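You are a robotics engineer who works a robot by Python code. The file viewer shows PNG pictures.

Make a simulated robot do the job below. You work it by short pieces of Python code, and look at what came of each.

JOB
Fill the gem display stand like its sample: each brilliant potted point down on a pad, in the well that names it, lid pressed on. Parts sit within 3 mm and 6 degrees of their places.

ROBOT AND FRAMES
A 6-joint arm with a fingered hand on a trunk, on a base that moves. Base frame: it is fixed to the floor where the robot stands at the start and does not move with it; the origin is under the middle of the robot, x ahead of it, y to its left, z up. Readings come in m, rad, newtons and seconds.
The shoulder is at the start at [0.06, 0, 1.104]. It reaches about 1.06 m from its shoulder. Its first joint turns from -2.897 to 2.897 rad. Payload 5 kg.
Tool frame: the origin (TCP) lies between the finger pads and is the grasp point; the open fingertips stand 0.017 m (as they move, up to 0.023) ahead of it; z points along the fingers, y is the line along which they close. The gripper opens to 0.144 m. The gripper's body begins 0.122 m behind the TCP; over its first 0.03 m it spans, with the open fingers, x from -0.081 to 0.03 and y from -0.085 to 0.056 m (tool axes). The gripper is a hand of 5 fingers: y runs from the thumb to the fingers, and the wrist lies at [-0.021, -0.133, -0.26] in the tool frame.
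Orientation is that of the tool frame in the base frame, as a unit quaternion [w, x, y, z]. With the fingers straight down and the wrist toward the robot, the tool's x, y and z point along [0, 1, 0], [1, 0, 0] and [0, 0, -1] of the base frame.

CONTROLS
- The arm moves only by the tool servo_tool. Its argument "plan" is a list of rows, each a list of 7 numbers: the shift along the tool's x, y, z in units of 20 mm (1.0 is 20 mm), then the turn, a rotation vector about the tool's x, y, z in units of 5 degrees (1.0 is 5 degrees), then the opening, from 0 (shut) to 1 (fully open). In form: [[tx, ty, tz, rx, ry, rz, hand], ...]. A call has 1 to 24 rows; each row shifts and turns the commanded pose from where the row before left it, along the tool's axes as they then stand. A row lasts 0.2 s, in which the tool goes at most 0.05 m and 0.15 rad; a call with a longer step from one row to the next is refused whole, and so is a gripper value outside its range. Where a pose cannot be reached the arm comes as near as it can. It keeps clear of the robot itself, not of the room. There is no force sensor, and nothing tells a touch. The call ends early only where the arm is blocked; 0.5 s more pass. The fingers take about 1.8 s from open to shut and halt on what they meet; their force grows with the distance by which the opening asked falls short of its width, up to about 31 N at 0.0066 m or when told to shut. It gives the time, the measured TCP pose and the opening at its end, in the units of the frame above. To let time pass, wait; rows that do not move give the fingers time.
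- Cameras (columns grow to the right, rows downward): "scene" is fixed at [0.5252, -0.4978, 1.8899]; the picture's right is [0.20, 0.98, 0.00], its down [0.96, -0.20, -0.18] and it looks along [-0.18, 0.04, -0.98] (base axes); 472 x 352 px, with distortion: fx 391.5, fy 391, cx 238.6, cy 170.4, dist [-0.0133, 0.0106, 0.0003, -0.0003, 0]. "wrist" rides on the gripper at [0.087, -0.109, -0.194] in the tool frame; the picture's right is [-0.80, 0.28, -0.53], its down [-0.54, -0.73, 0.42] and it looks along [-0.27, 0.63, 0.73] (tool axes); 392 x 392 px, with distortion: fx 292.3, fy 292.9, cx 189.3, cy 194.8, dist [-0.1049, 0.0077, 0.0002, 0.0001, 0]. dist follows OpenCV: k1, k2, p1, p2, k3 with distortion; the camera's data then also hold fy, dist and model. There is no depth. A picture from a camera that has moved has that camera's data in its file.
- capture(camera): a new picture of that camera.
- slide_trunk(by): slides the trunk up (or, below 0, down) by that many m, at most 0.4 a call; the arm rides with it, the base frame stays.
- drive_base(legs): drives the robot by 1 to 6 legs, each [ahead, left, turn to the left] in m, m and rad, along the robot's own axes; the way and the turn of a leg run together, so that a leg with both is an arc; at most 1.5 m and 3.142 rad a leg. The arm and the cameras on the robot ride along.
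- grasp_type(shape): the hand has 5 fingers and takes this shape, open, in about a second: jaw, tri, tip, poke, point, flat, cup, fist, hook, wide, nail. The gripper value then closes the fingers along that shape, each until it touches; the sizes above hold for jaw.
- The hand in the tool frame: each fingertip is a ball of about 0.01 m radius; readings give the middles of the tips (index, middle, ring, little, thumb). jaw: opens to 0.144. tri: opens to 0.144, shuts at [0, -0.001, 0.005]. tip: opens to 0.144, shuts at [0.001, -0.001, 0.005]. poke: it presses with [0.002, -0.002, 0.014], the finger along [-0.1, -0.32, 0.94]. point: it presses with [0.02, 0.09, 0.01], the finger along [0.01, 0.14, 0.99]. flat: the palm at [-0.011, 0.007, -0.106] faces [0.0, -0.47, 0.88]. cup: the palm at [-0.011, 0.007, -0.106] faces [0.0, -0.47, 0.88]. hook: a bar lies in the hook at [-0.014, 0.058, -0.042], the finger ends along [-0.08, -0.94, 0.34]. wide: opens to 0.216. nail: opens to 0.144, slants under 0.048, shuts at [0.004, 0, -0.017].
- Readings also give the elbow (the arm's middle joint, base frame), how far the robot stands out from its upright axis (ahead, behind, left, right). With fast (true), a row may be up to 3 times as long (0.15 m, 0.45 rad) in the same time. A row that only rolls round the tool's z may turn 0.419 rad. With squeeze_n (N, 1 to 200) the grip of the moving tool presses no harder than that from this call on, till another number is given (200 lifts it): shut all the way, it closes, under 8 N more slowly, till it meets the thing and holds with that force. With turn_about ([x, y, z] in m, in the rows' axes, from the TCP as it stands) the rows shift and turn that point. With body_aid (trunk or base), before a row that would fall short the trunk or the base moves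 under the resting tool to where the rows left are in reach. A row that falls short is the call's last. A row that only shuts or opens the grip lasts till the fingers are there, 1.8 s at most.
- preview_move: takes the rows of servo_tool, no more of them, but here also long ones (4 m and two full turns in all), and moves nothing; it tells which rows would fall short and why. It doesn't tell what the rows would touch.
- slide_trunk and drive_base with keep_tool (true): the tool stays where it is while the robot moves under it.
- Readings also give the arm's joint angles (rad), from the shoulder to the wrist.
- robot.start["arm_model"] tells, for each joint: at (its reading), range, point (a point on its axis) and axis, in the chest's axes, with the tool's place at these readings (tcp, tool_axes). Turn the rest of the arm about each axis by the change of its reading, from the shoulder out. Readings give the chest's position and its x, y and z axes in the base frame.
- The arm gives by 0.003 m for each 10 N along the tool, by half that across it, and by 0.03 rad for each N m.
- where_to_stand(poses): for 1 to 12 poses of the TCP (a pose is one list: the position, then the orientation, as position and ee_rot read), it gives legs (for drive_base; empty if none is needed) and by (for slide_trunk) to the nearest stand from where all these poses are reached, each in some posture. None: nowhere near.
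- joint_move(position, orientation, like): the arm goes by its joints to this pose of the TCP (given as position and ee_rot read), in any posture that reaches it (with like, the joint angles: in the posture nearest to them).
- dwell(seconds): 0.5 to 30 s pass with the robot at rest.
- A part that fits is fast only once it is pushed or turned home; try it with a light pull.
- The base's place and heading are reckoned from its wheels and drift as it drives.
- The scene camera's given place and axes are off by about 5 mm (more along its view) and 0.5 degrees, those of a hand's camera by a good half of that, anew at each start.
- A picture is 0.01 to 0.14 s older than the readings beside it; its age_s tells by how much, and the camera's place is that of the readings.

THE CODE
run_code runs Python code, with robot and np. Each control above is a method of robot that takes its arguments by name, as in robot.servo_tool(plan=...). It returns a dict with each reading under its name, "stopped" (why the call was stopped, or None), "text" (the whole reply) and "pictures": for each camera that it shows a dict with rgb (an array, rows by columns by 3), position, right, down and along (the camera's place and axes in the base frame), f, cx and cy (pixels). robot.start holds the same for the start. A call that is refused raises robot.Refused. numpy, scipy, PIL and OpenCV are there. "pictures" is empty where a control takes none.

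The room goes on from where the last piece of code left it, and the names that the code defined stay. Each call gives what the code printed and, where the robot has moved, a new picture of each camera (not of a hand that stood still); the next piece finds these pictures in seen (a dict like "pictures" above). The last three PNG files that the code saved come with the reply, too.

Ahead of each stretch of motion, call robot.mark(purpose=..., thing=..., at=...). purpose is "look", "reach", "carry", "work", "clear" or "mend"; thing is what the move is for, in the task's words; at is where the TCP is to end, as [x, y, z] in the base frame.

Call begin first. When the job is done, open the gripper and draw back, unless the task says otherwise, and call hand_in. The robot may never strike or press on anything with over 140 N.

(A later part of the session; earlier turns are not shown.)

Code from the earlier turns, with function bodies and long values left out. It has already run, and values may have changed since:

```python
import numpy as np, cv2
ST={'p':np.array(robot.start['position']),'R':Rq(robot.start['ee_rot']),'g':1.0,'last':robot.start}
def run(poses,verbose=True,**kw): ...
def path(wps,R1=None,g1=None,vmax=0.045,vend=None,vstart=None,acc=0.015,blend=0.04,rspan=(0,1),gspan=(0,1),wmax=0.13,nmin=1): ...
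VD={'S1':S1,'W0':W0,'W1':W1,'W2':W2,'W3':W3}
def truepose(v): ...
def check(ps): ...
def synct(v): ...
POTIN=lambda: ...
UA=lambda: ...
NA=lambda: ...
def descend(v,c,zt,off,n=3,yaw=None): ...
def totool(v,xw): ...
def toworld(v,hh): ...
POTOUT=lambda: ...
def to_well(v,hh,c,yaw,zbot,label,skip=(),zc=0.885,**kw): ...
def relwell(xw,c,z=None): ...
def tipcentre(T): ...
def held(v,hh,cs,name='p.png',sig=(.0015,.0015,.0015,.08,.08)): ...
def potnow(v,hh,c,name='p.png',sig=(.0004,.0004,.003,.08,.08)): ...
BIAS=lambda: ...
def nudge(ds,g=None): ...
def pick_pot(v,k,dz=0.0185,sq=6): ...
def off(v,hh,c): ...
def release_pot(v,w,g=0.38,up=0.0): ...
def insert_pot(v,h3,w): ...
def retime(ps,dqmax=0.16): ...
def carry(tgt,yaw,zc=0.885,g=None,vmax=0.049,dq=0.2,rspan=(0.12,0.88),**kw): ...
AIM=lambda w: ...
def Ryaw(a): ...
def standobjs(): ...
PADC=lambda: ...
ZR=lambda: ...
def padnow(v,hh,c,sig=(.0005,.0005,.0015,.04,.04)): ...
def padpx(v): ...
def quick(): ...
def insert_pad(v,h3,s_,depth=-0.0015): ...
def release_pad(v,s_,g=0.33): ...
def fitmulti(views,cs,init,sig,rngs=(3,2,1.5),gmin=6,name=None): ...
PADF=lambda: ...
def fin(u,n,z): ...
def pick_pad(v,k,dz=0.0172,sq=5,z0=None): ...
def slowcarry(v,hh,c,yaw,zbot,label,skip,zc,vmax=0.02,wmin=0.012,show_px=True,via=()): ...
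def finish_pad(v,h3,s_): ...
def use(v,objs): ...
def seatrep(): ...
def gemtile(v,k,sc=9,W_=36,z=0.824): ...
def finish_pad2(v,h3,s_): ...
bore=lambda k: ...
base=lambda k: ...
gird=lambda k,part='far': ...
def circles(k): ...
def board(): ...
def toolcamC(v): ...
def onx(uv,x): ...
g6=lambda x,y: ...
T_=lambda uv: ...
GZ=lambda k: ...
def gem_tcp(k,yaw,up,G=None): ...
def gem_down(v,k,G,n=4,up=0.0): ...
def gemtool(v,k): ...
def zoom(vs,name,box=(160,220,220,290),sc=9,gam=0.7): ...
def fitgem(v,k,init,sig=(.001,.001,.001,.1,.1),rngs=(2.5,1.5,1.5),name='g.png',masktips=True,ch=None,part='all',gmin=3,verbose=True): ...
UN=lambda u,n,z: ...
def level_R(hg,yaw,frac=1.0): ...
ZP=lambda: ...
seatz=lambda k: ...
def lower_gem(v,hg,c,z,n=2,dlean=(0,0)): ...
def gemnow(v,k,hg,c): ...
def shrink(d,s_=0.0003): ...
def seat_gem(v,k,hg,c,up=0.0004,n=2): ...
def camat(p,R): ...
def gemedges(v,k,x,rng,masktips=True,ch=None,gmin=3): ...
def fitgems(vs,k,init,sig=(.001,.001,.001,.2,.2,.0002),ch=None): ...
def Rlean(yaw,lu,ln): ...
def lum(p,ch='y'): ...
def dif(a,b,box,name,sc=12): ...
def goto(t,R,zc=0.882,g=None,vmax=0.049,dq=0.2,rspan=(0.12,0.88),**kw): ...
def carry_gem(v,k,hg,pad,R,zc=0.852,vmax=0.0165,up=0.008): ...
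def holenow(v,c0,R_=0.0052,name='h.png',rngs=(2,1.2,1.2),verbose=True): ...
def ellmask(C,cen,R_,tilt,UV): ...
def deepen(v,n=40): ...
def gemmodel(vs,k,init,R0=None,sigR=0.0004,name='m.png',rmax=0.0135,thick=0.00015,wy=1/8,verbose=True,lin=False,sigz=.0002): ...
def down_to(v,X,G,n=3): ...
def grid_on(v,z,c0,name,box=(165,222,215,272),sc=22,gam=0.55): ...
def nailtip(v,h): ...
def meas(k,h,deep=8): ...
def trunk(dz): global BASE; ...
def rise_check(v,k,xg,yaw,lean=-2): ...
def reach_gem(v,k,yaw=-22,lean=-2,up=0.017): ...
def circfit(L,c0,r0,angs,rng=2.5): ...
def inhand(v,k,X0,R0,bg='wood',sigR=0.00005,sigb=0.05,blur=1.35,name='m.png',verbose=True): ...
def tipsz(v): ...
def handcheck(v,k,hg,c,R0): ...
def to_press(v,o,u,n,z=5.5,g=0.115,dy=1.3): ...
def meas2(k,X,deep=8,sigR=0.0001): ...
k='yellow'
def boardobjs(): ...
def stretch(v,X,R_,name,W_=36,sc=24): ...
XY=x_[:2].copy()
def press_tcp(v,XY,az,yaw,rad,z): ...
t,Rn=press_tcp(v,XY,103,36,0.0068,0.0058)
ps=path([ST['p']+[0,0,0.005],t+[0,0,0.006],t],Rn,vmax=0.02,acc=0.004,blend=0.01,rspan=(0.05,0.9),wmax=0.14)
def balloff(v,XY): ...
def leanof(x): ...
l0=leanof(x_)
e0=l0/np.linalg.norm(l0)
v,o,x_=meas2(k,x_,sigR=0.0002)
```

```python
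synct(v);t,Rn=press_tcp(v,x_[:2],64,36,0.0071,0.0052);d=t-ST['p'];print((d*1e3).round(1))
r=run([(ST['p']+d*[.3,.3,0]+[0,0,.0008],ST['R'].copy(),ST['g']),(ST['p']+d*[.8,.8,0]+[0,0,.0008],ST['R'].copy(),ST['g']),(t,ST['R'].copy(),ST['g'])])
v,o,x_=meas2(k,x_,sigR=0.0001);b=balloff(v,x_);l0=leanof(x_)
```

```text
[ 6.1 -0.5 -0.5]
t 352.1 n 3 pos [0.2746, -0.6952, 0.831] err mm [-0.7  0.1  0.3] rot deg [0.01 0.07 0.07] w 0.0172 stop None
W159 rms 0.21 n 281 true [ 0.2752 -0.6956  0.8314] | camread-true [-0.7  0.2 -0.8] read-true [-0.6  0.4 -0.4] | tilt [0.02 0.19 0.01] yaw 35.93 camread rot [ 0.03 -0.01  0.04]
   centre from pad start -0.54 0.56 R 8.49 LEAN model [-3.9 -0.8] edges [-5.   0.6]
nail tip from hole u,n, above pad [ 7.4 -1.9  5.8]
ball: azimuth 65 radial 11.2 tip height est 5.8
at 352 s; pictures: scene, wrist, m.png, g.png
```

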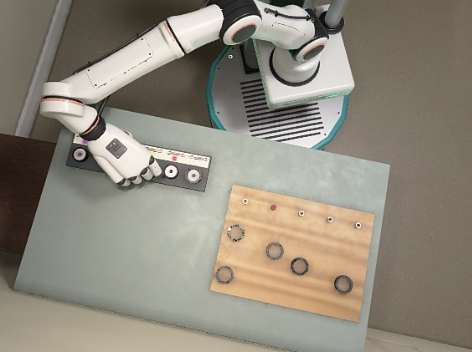

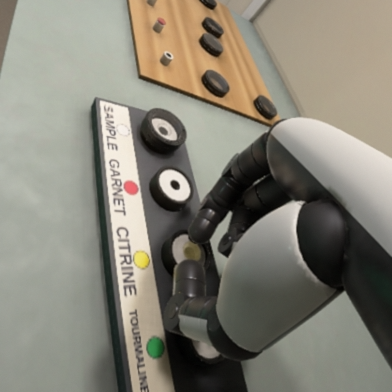

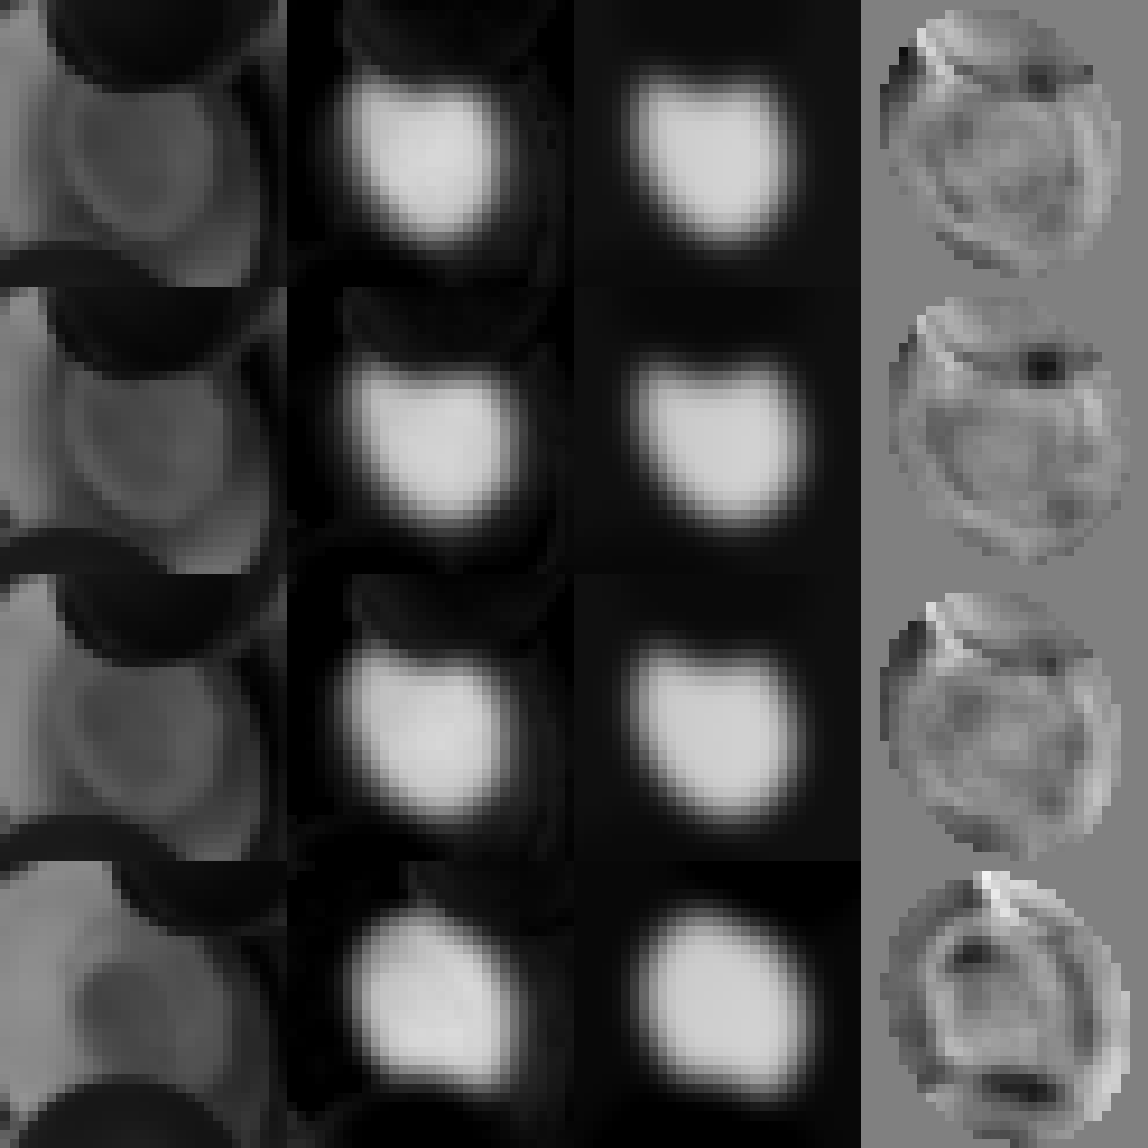

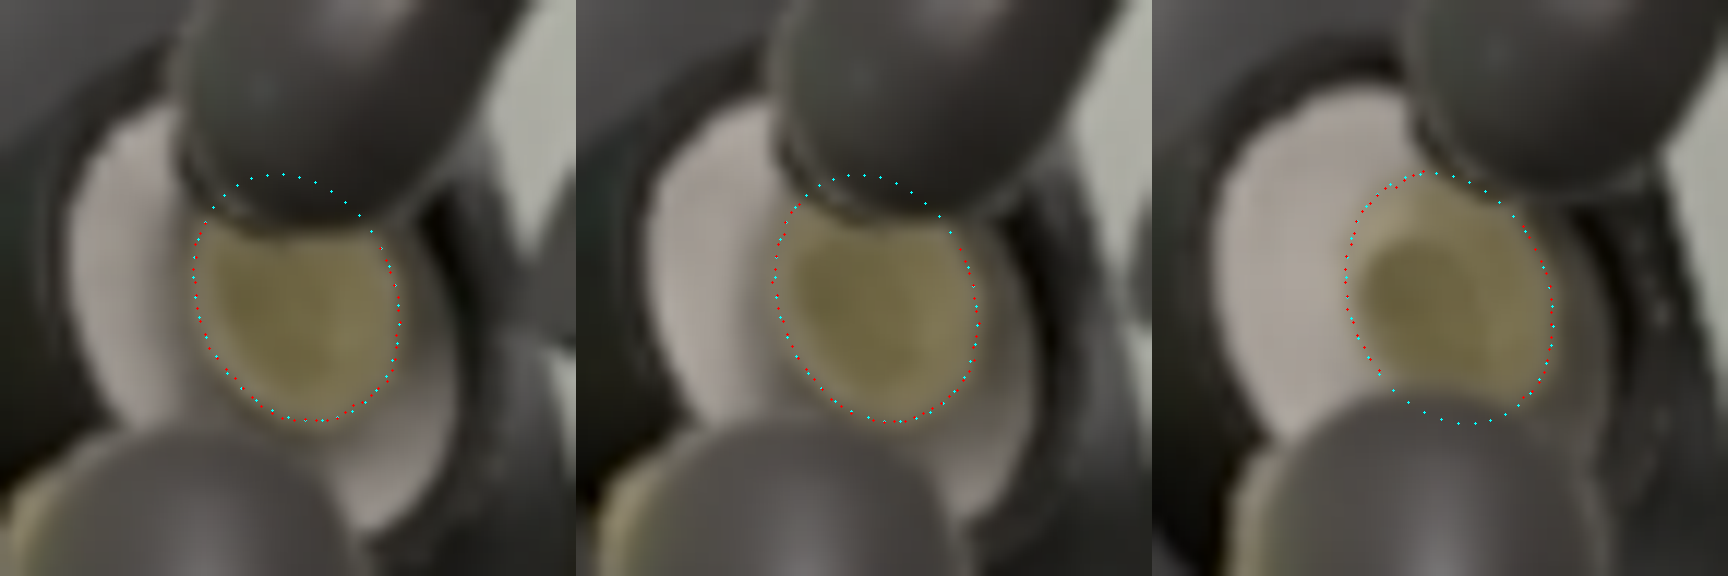

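```python
for dz in (-1.4,-0.6,-0.6,-0.6):
    r=trunk(dz);v,o,x_=meas2(k,x_,deep=12);balloff(v,x_)
    if leanof(x_)[0]>l0[0]+1.5: break
```

```text
W160 rms 0.24 n 281 true [ 0.2757 -0.6956  0.8309] | camread-true [ 0.3 -0.5 -0.2] read-true [-0.2 -0.1 -0.6] | tilt [-0.04  0.15  0.  ] yaw 35.88 camread rot [-0.    0.02 -0.04]
   centre from pad start -0.52 0.61 R 8.46 LEAN model [-4.2 -0.7] edges [-4.9  0.5]
nail tip from hole u,n, above pad [ 7.6 -1.5  5.3]
ball: azimuth 63 radial 11.5 tip height est 5.3
W161 rms 0.2 n 283 true [ 0.2749 -0.6963  0.8298] | camread-true [-0.4 -0.6 -0.5] read-true [-0.6 -0.3  0.1] | tilt [-0.05  0.11  0.  ] yaw 35.89 camread rot [ 0.02 -0.07  0.06]
   centre from pad start -0.53 0.5 R 8.45 LEAN model [-1.7 -0.2] edges [-4.5  0.7]
nail tip from hole u,n, above pad [ 6.7 -1.8  4.3]
ball: azimuth 65 radial 10.5 tip height est 4.3
at 353 s; pictures: scene, wrist, m.png, g.png
```

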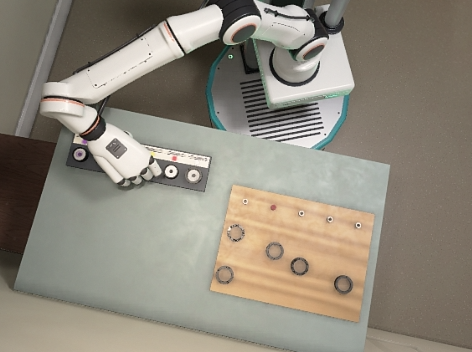

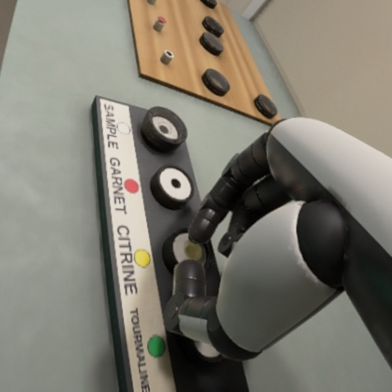

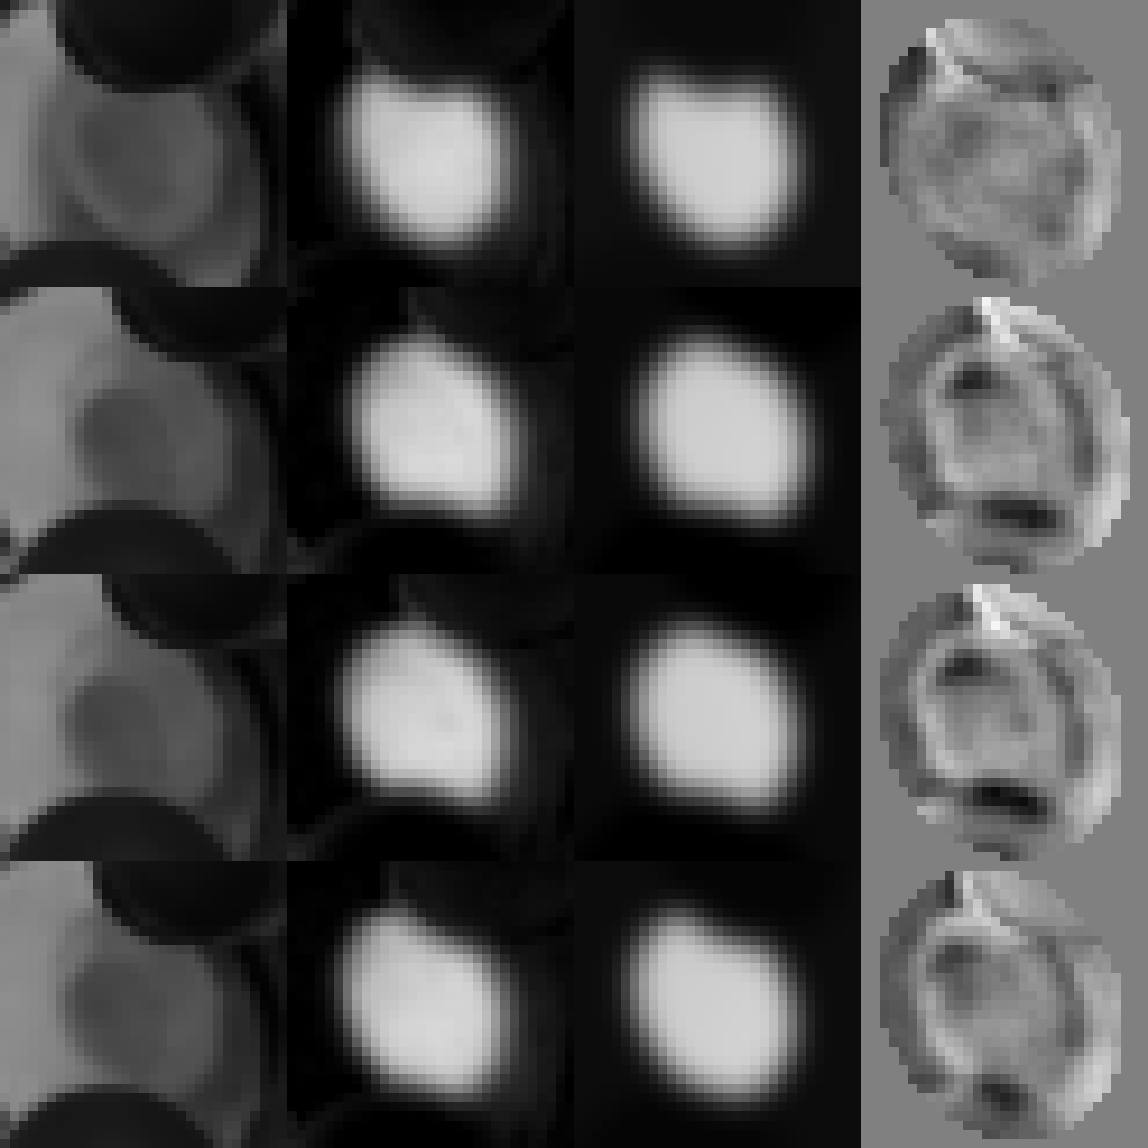

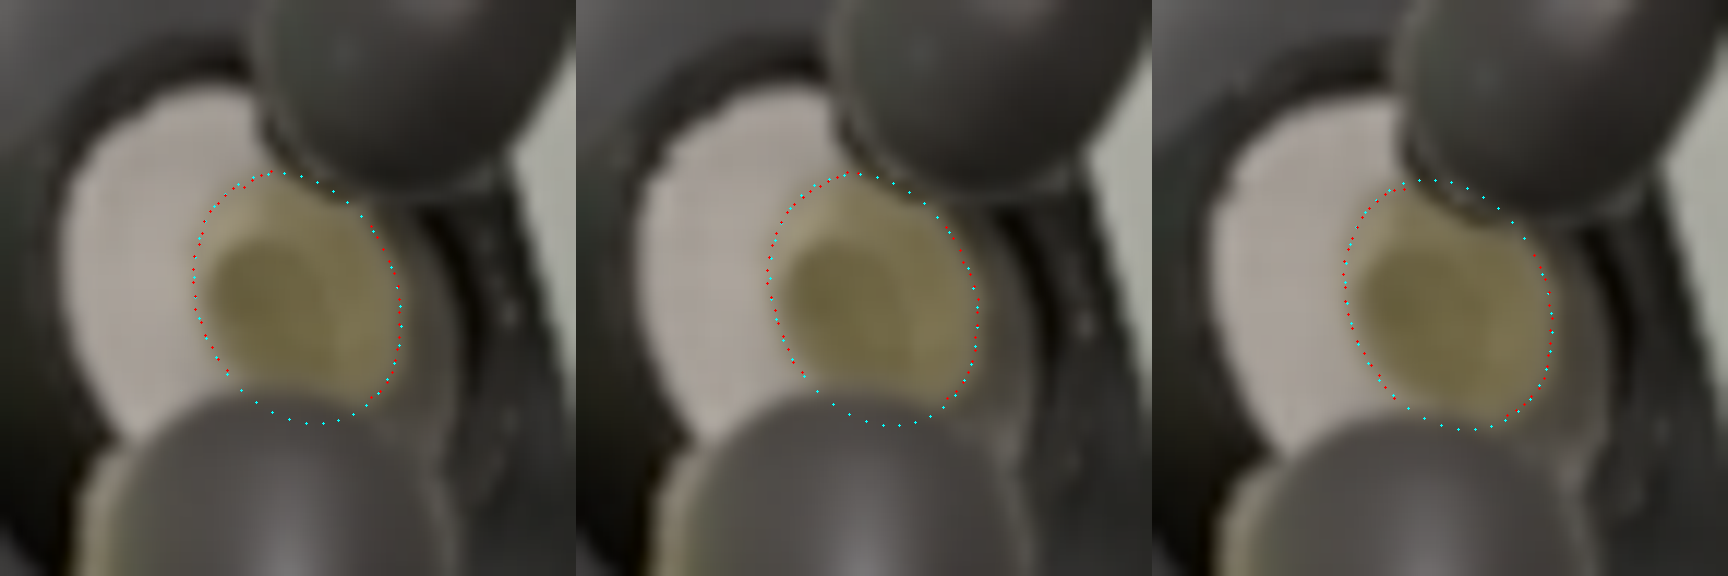

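```python
import inspect
robot.mark(purpose='work',thing='citrine brilliant, press it upright',at=list(ST['p']-[0,0,0.0006]))
r=trunk(-0.6)
v,o,x_=meas2(k,x_)
print(o)
```

```text
W162 rms 0.2 n 280 true [ 0.2754 -0.6962  0.8291] | camread-true [0.2 0.1 0.2] read-true [ 0.   0.7 -0.3] | tilt [-0.04  0.13  0.  ] yaw 35.91 camread rot [ 0.01 -0.03  0.12]
   centre from pad start -0.61 0.46 R 8.45 LEAN model [-1.5 -0.4] edges [-3.8  0.3]
nail tip from hole u,n, above pad [ 7.  -1.4  3.6]
[ 6.98596476 -1.38942845  3.57215456]
at 354 s; pictures: scene, wrist, m.png, g.png
```

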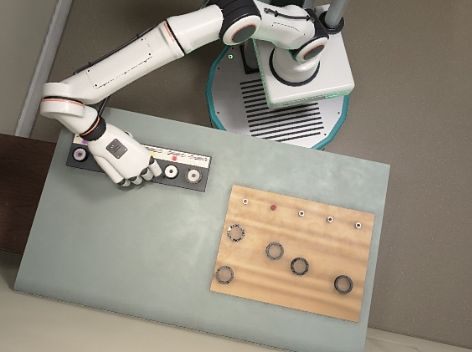

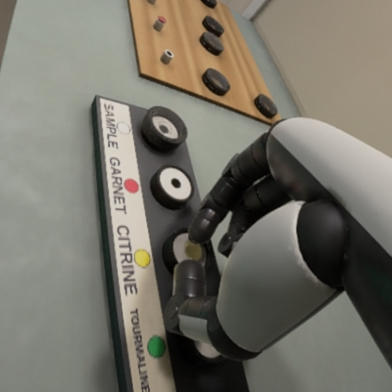

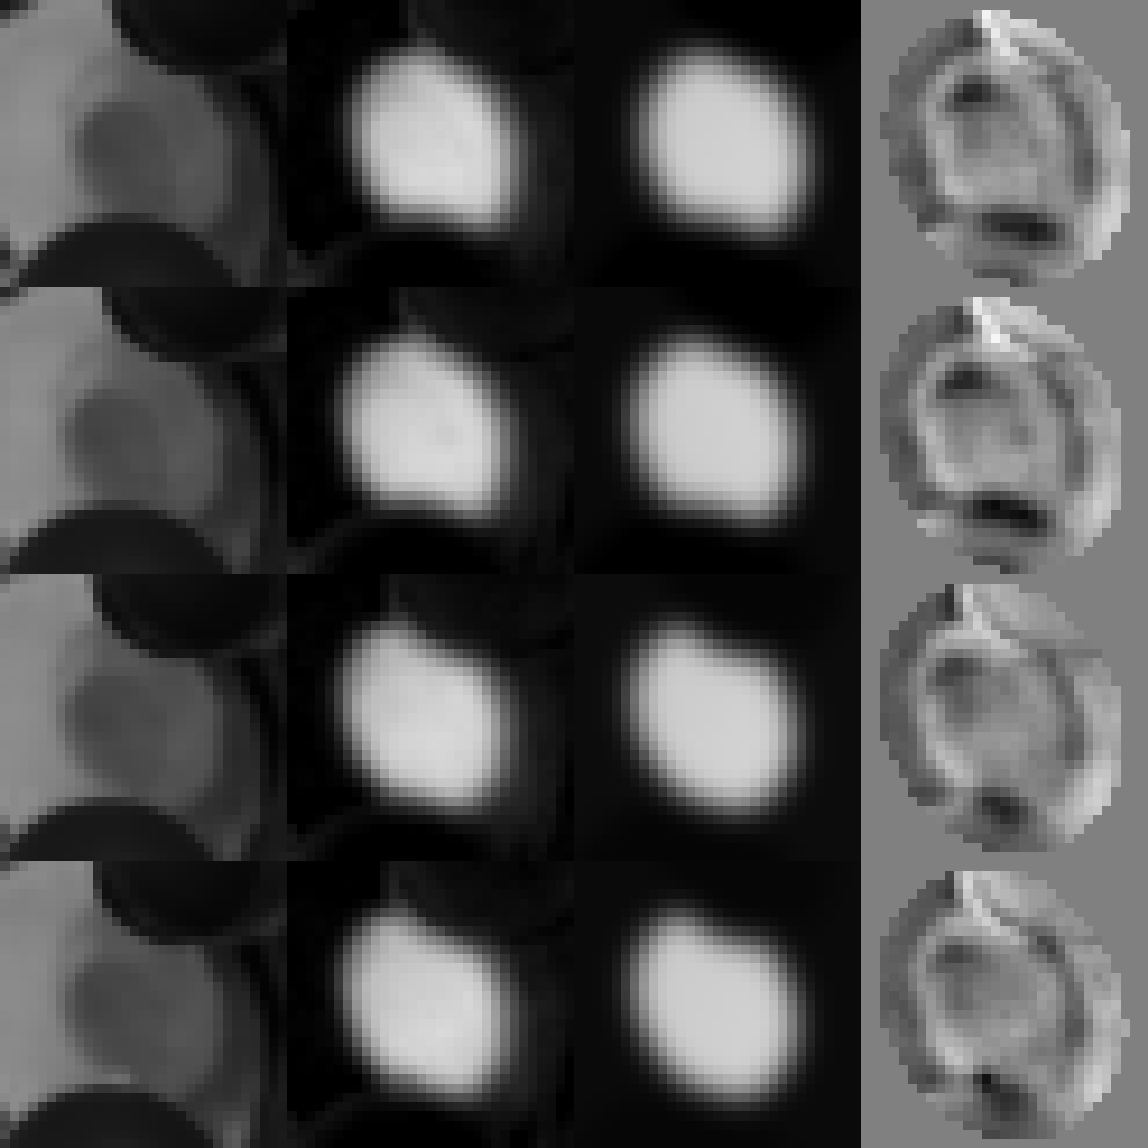

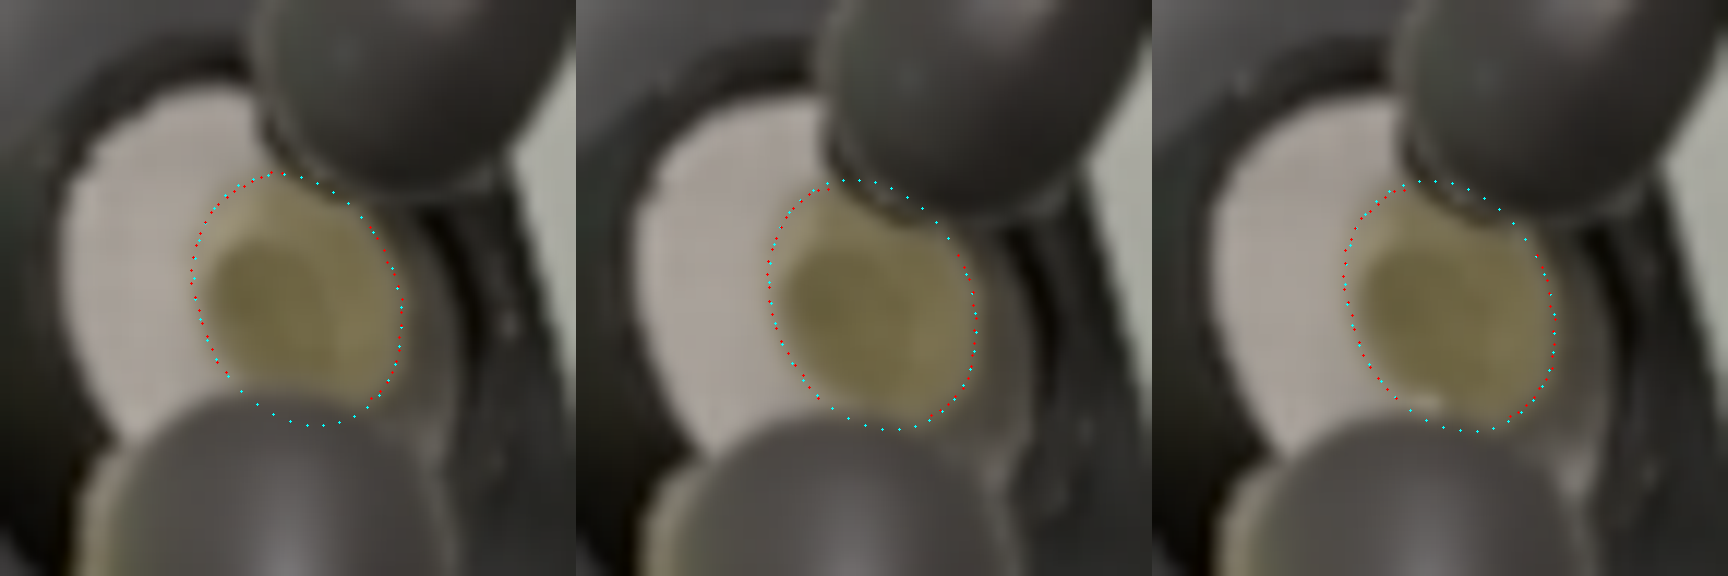

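```python
r=trunk(-0.6)
v,o,x_=meas2(k,x_)
```

```text
W163 rms 0.2 n 277 true [ 0.2748 -0.6958  0.8283] | camread-true [0.8 0.5 0.4] read-true [-0.9  0.7 -0.4] | tilt [-0.04  0.12  0.  ] yaw 35.87 camread rot [ 0.03 -0.06  0.03]
   centre from pad start -1.02 0.52 R 8.52 LEAN model [ 7.  -0.6] edges [ 4.3 -0.7]
nail tip from hole u,n, above pad [ 7.5 -2.1  2.7]
at 354 s; pictures: scene, wrist, m.png, g.png
```

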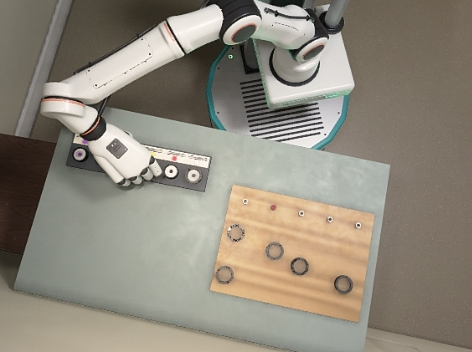

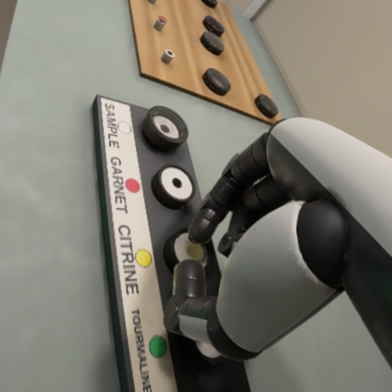

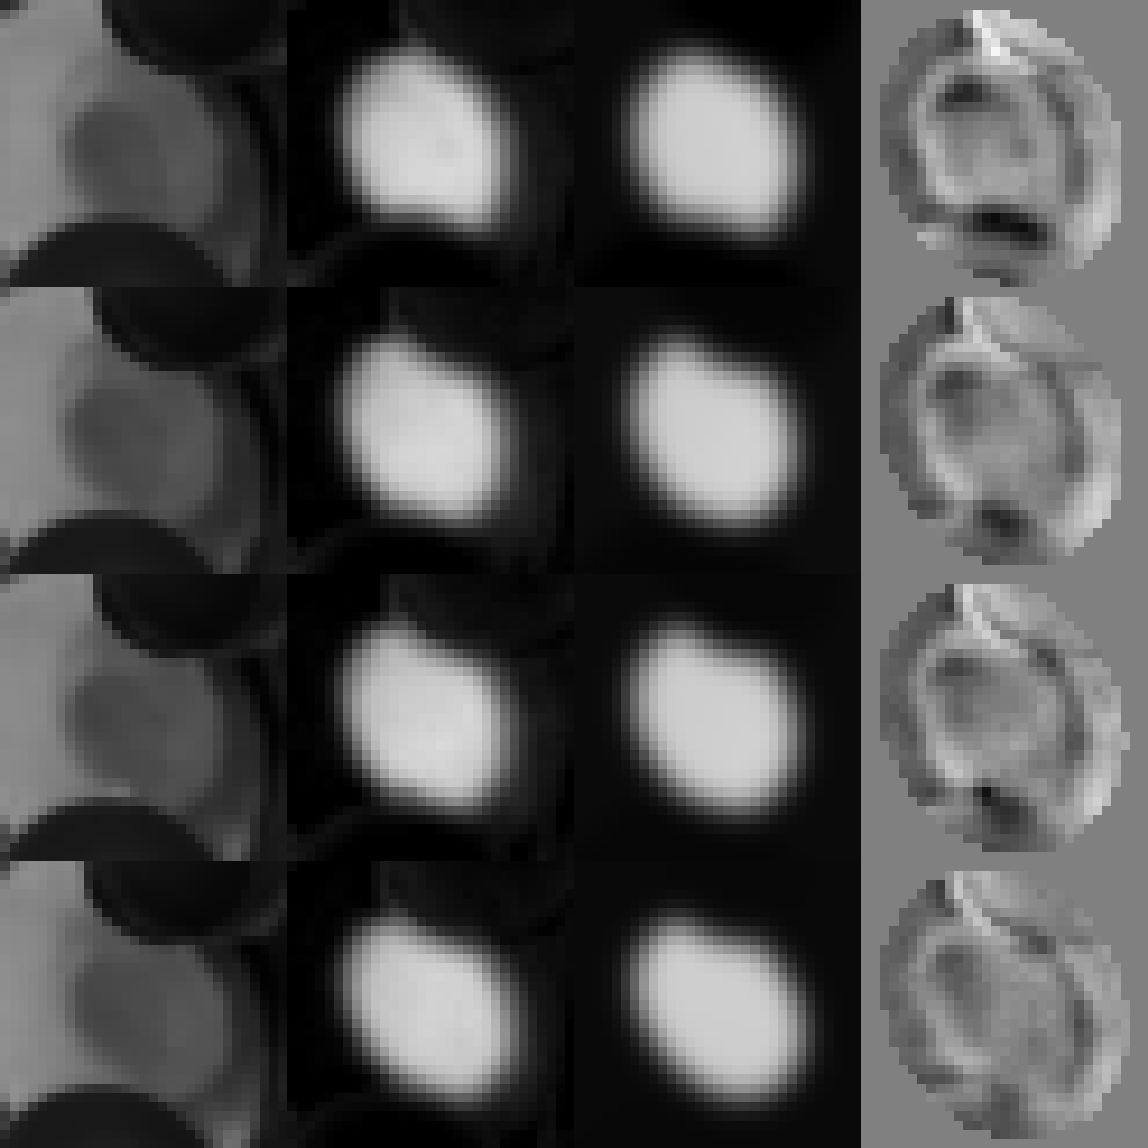

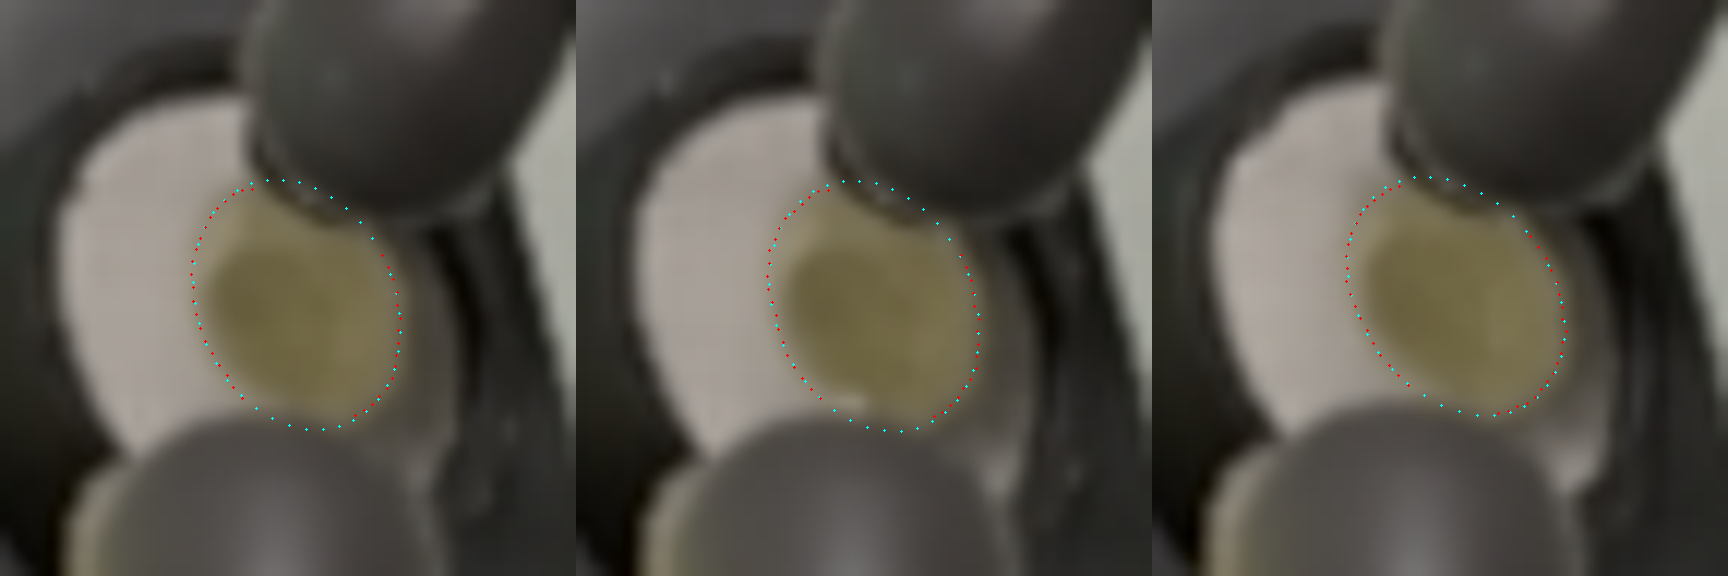

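```python
robot.mark(purpose='clear',thing='citrine brilliant',at=list(ST['p']+[0,0,0.004]))
r=trunk(+4.5)
v,o,x_=meas2(k,x_)
```

```text
W164 rms 0.25 n 280 true [ 0.2759 -0.6956  0.833 ] | camread-true [ 0.2 -0.6  0.5] read-true [-1.3 -0.4  0.1] | tilt [-0.06  0.13  0.  ] yaw 35.94 camread rot [ 0.02 -0.07  0.04]
   centre from pad start -0.95 0.85 R 8.38 LEAN model [ 6.1 -4.2] edges [ 5.1 -1. ]
nail tip from hole u,n, above pad [ 8.1 -1.6  7.4]
at 355 s; pictures: scene, wrist, m.png, g.png
```

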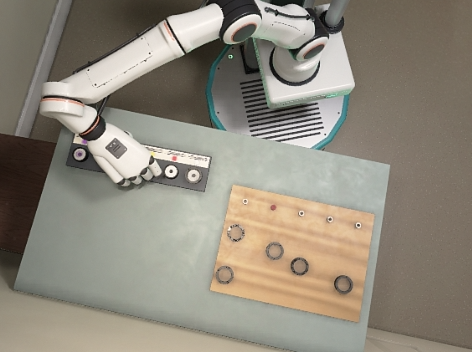

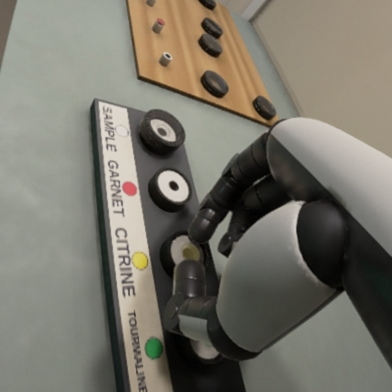

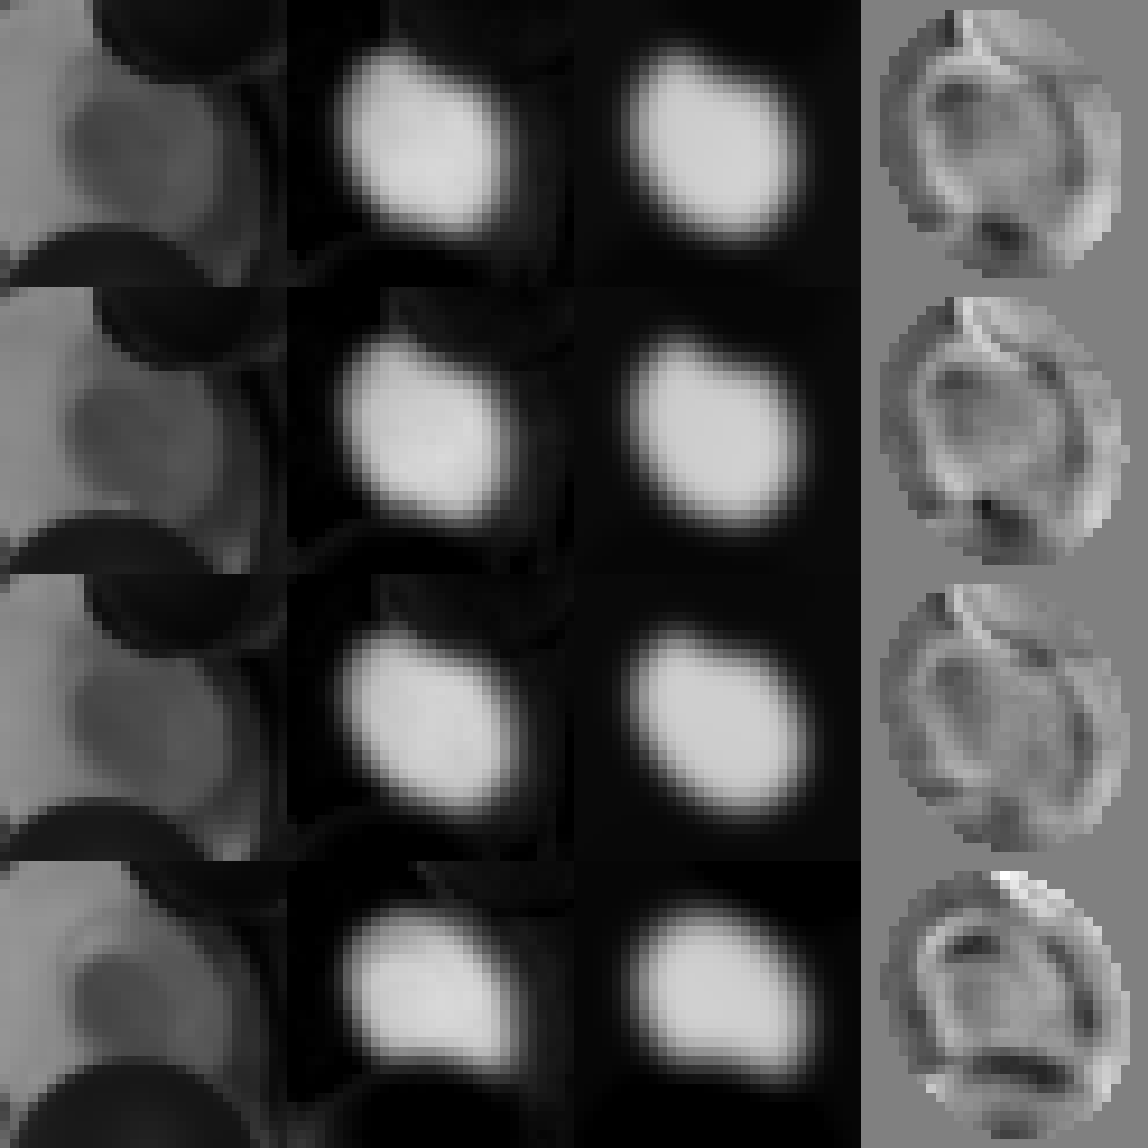

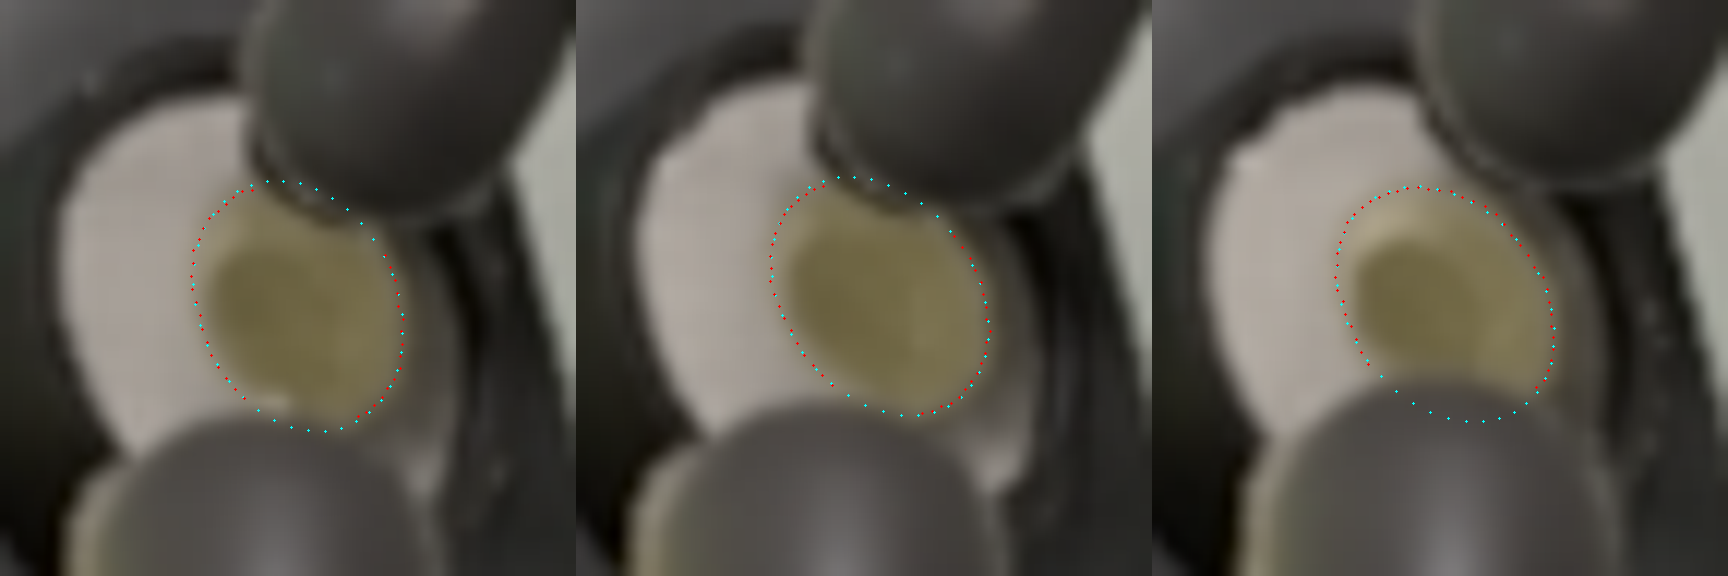

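```python
robot.mark(purpose='clear',thing='citrine brilliant',at=list(np.r_[x_[:2],0.882]))
w,xm=rise_check(v,k,x_,-22)
v=w
```

```text
t 358.9 n 17 pos [0.281, -0.6951, 0.8813] err mm [-0.  -0.3 -0.7] rot deg [-0.16 -0.11 -0.21] w 0.0172 stop None
W165 rms 0.21 n 295 true [ 0.281  -0.6946  0.8813] | camread-true [-0.4  0.2 -0.7] read-true [ 0.  -0.5  0. ] | tilt [ 1.77 -0.95  0.14] yaw -22.41 camread rot [-0.    0.07  0.02]
W165 yellow [ 0.2826 -0.6916  0.834 ] leans u,n [ 3.3 -3.6] sd [1.5 1.7] n 60 rms 0.13 | in tool [ 1.8 -3.1 47.3]
['W165'] yellow [ 0.2826 -0.6916  0.834 ] R 8.62 leans u,n [ 3.3 -4. ] sd [1.9 1.9] [0.12 0.17 0.29] n [60]
['W165'] yellow [ 0.2824 -0.6919  0.8342] R 8.79 LEANS u,n [ 8.3 -5.6] sd [0.4 0.4] blur [0.66 1.61 0.38] rms 1.67 shadow [ 0.3 -7.8  0.1] 1.16 hole u,n [ 0.66 -0.11  0.22]
['W165'] yellow [ 0.2826 -0.692   0.834 ] R 8.85 LEANS u,n [ 9.2 -4.8] sd [0.4 0.5] blur [0.6  1.42 0.04] rms 1.55 shadow [-1.8 -9.2  2.9] 4.22 hole u,n [ 0.62 -0.29  0.14]
at 359 s; pictures: scene, wrist, g.png, m.png
```

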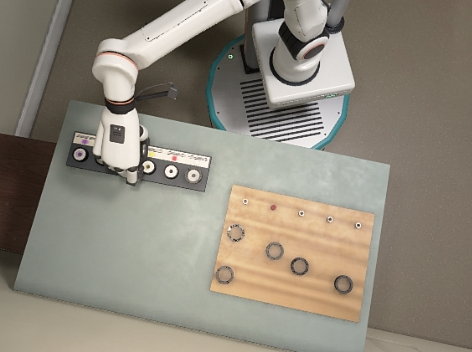

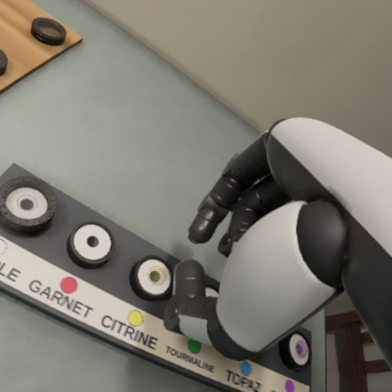

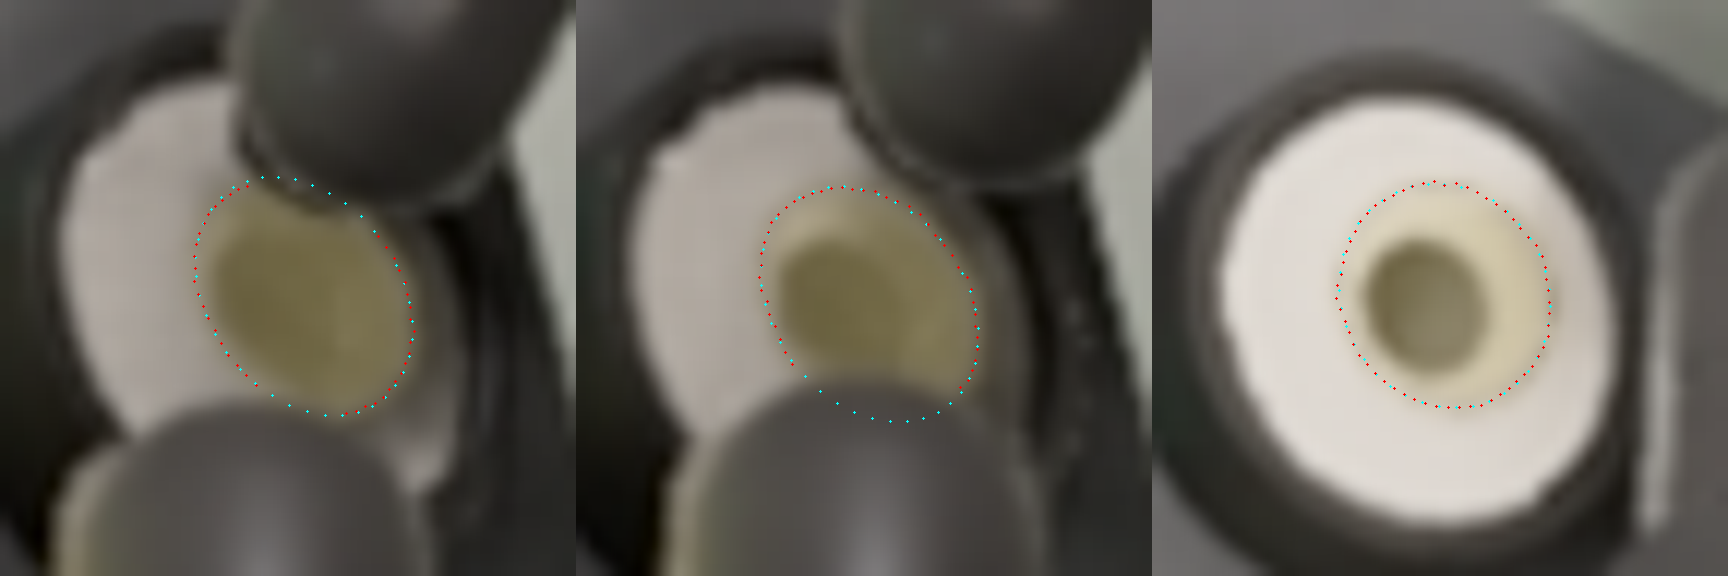

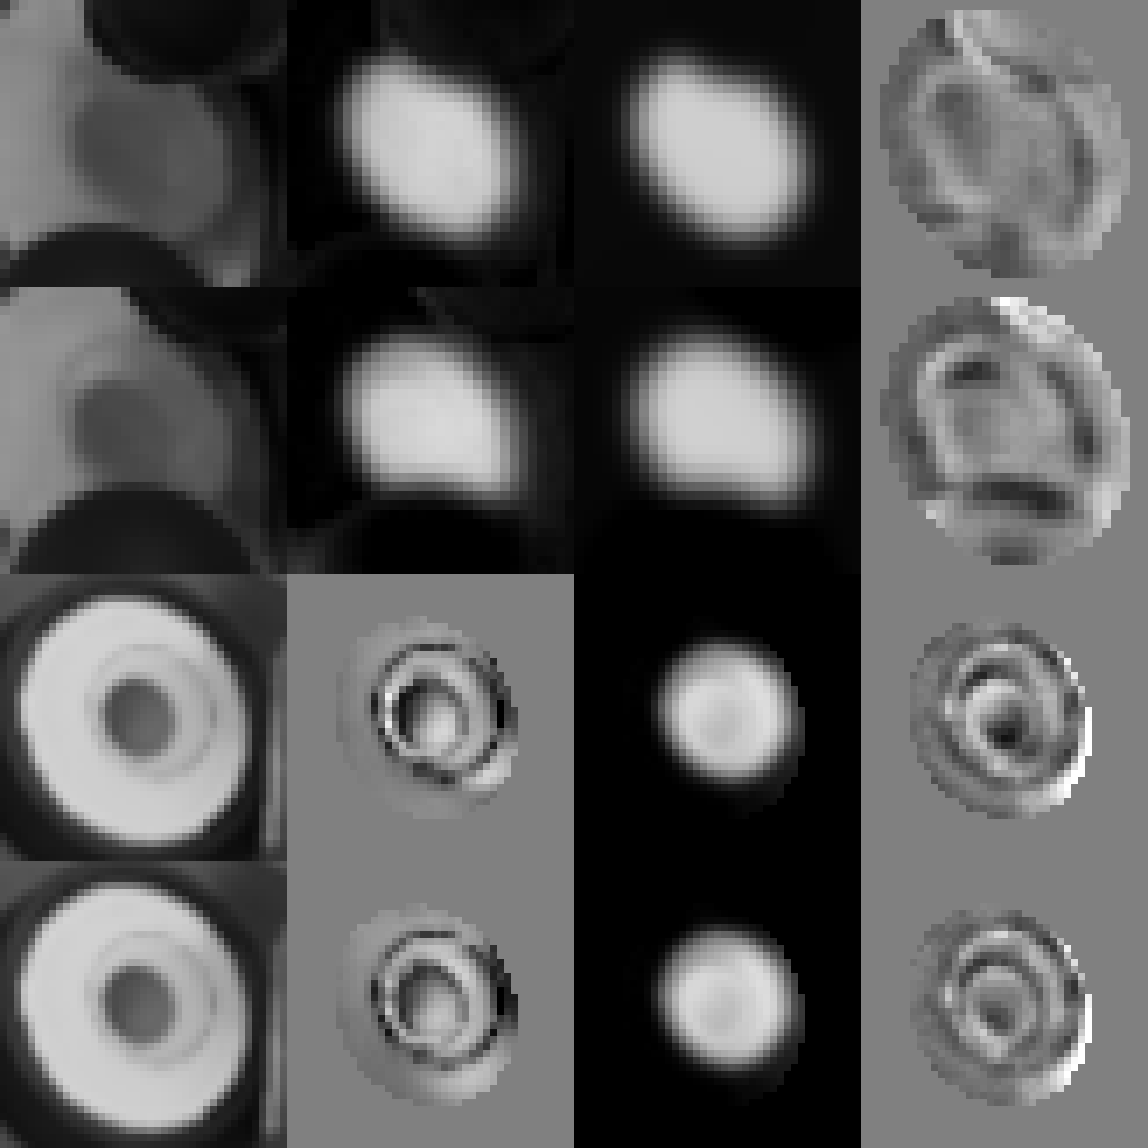

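```python
xs=fitgems(['W163','W164','W165'],k,x_[:3],sig=(.001,.001,.0003,.2,.2,.0004))
synct(v)
t,Rp=press_tcp(v,xs[:2],-82,-72,0.0062,0.0062)
print(t)
ps=path([t+[0,0,0.012],t],Rp,0.115,vmax=0.012,acc=0.006,vstart=0.004,vend=0.003,blend=0.01,rspan=(0,0.75))
print(len(ps),check(ps))
```

```text
['W163', 'W164', 'W165'] yellow [ 0.283  -0.692   0.8336] R 8.59 leans u,n [ 5.2 -2. ] sd [1.  0.8] [0.1  0.06 0.14] n [41, 45, 60]
[ 0.27502356 -0.68650036  0.83172505]
14 every row is in reach | min q6 0.61 max dq [0.04 0.04 0.   0.05 0.17 0.1  0.28]
14 True
at 359 s; pictures: scene, wrist
```

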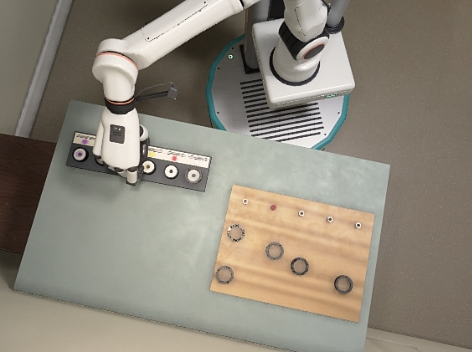

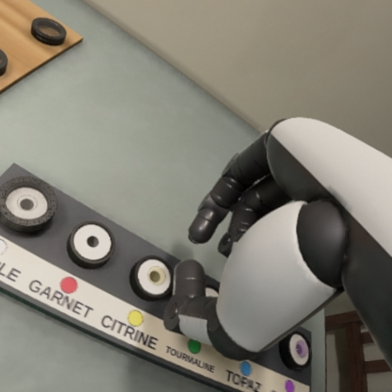

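```python
t,Rp=press_tcp(v,xs[:2],-89,-76,0.0062,0.0066)
ps=path([t+[0,0,0.012],t],Rp,0.115,vmax=0.012,acc=0.006,vstart=0.004,vend=0.003,blend=0.01,rspan=(0,0.75))
assert check(ps)
robot.mark(purpose='mend',thing='citrine brilliant, press it upright',at=list(t))
r=run(ps)
v,o,x_=meas2(k,xs)
def ballaz(v,XY):
    p=VD[v];tp,tR=truepose(v)
    for nm,i in (('index',0),('thumb',4)):
        b=tp+tR@p['tips'][i]-np.r_[XY,ZP()];print(nm,'az',round(np.degrees(np.arctan2(b[1],b[0]))),'rad',round(np.hypot(b[0],b[1])*1e3,1),'h',round(b[2]*1e3,1),end=' | ')
    print()
ballaz(v,x_[:2])
```

```text
15 every row is in reach | min q6 0.64 max dq [0.04 0.04 0.   0.05 0.19 0.1  0.29]
t 362.1 n 15 pos [0.2738, -0.6858, 0.8337] err mm [-1.1  0.2  1.6] rot deg [-0.06  0.15  0.36] w 0.0172 stop None
W166 rms 0.25 n 279 true [ 0.2739 -0.6867  0.8322] | camread-true [-0.9  0.4  0.1] read-true [-0.1  0.9  1.5] | tilt [-0.15  0.21 -0.02] yaw -75.53 camread rot [ 0.12 -0.05 -0.08]
   centre from pad start -0.73 0.28 R 8.58 LEAN model [ 5.3 -1.9] edges [ 3.7 -2.9]
nail tip from hole u,n, above pad [-7.   1.4  6.7]
index az -91 rad 11.4 h 19.0 | thumb az 115 rad 27.3 h 18.2 |
at 362 s; pictures: scene, wrist, m.png, g.png
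```

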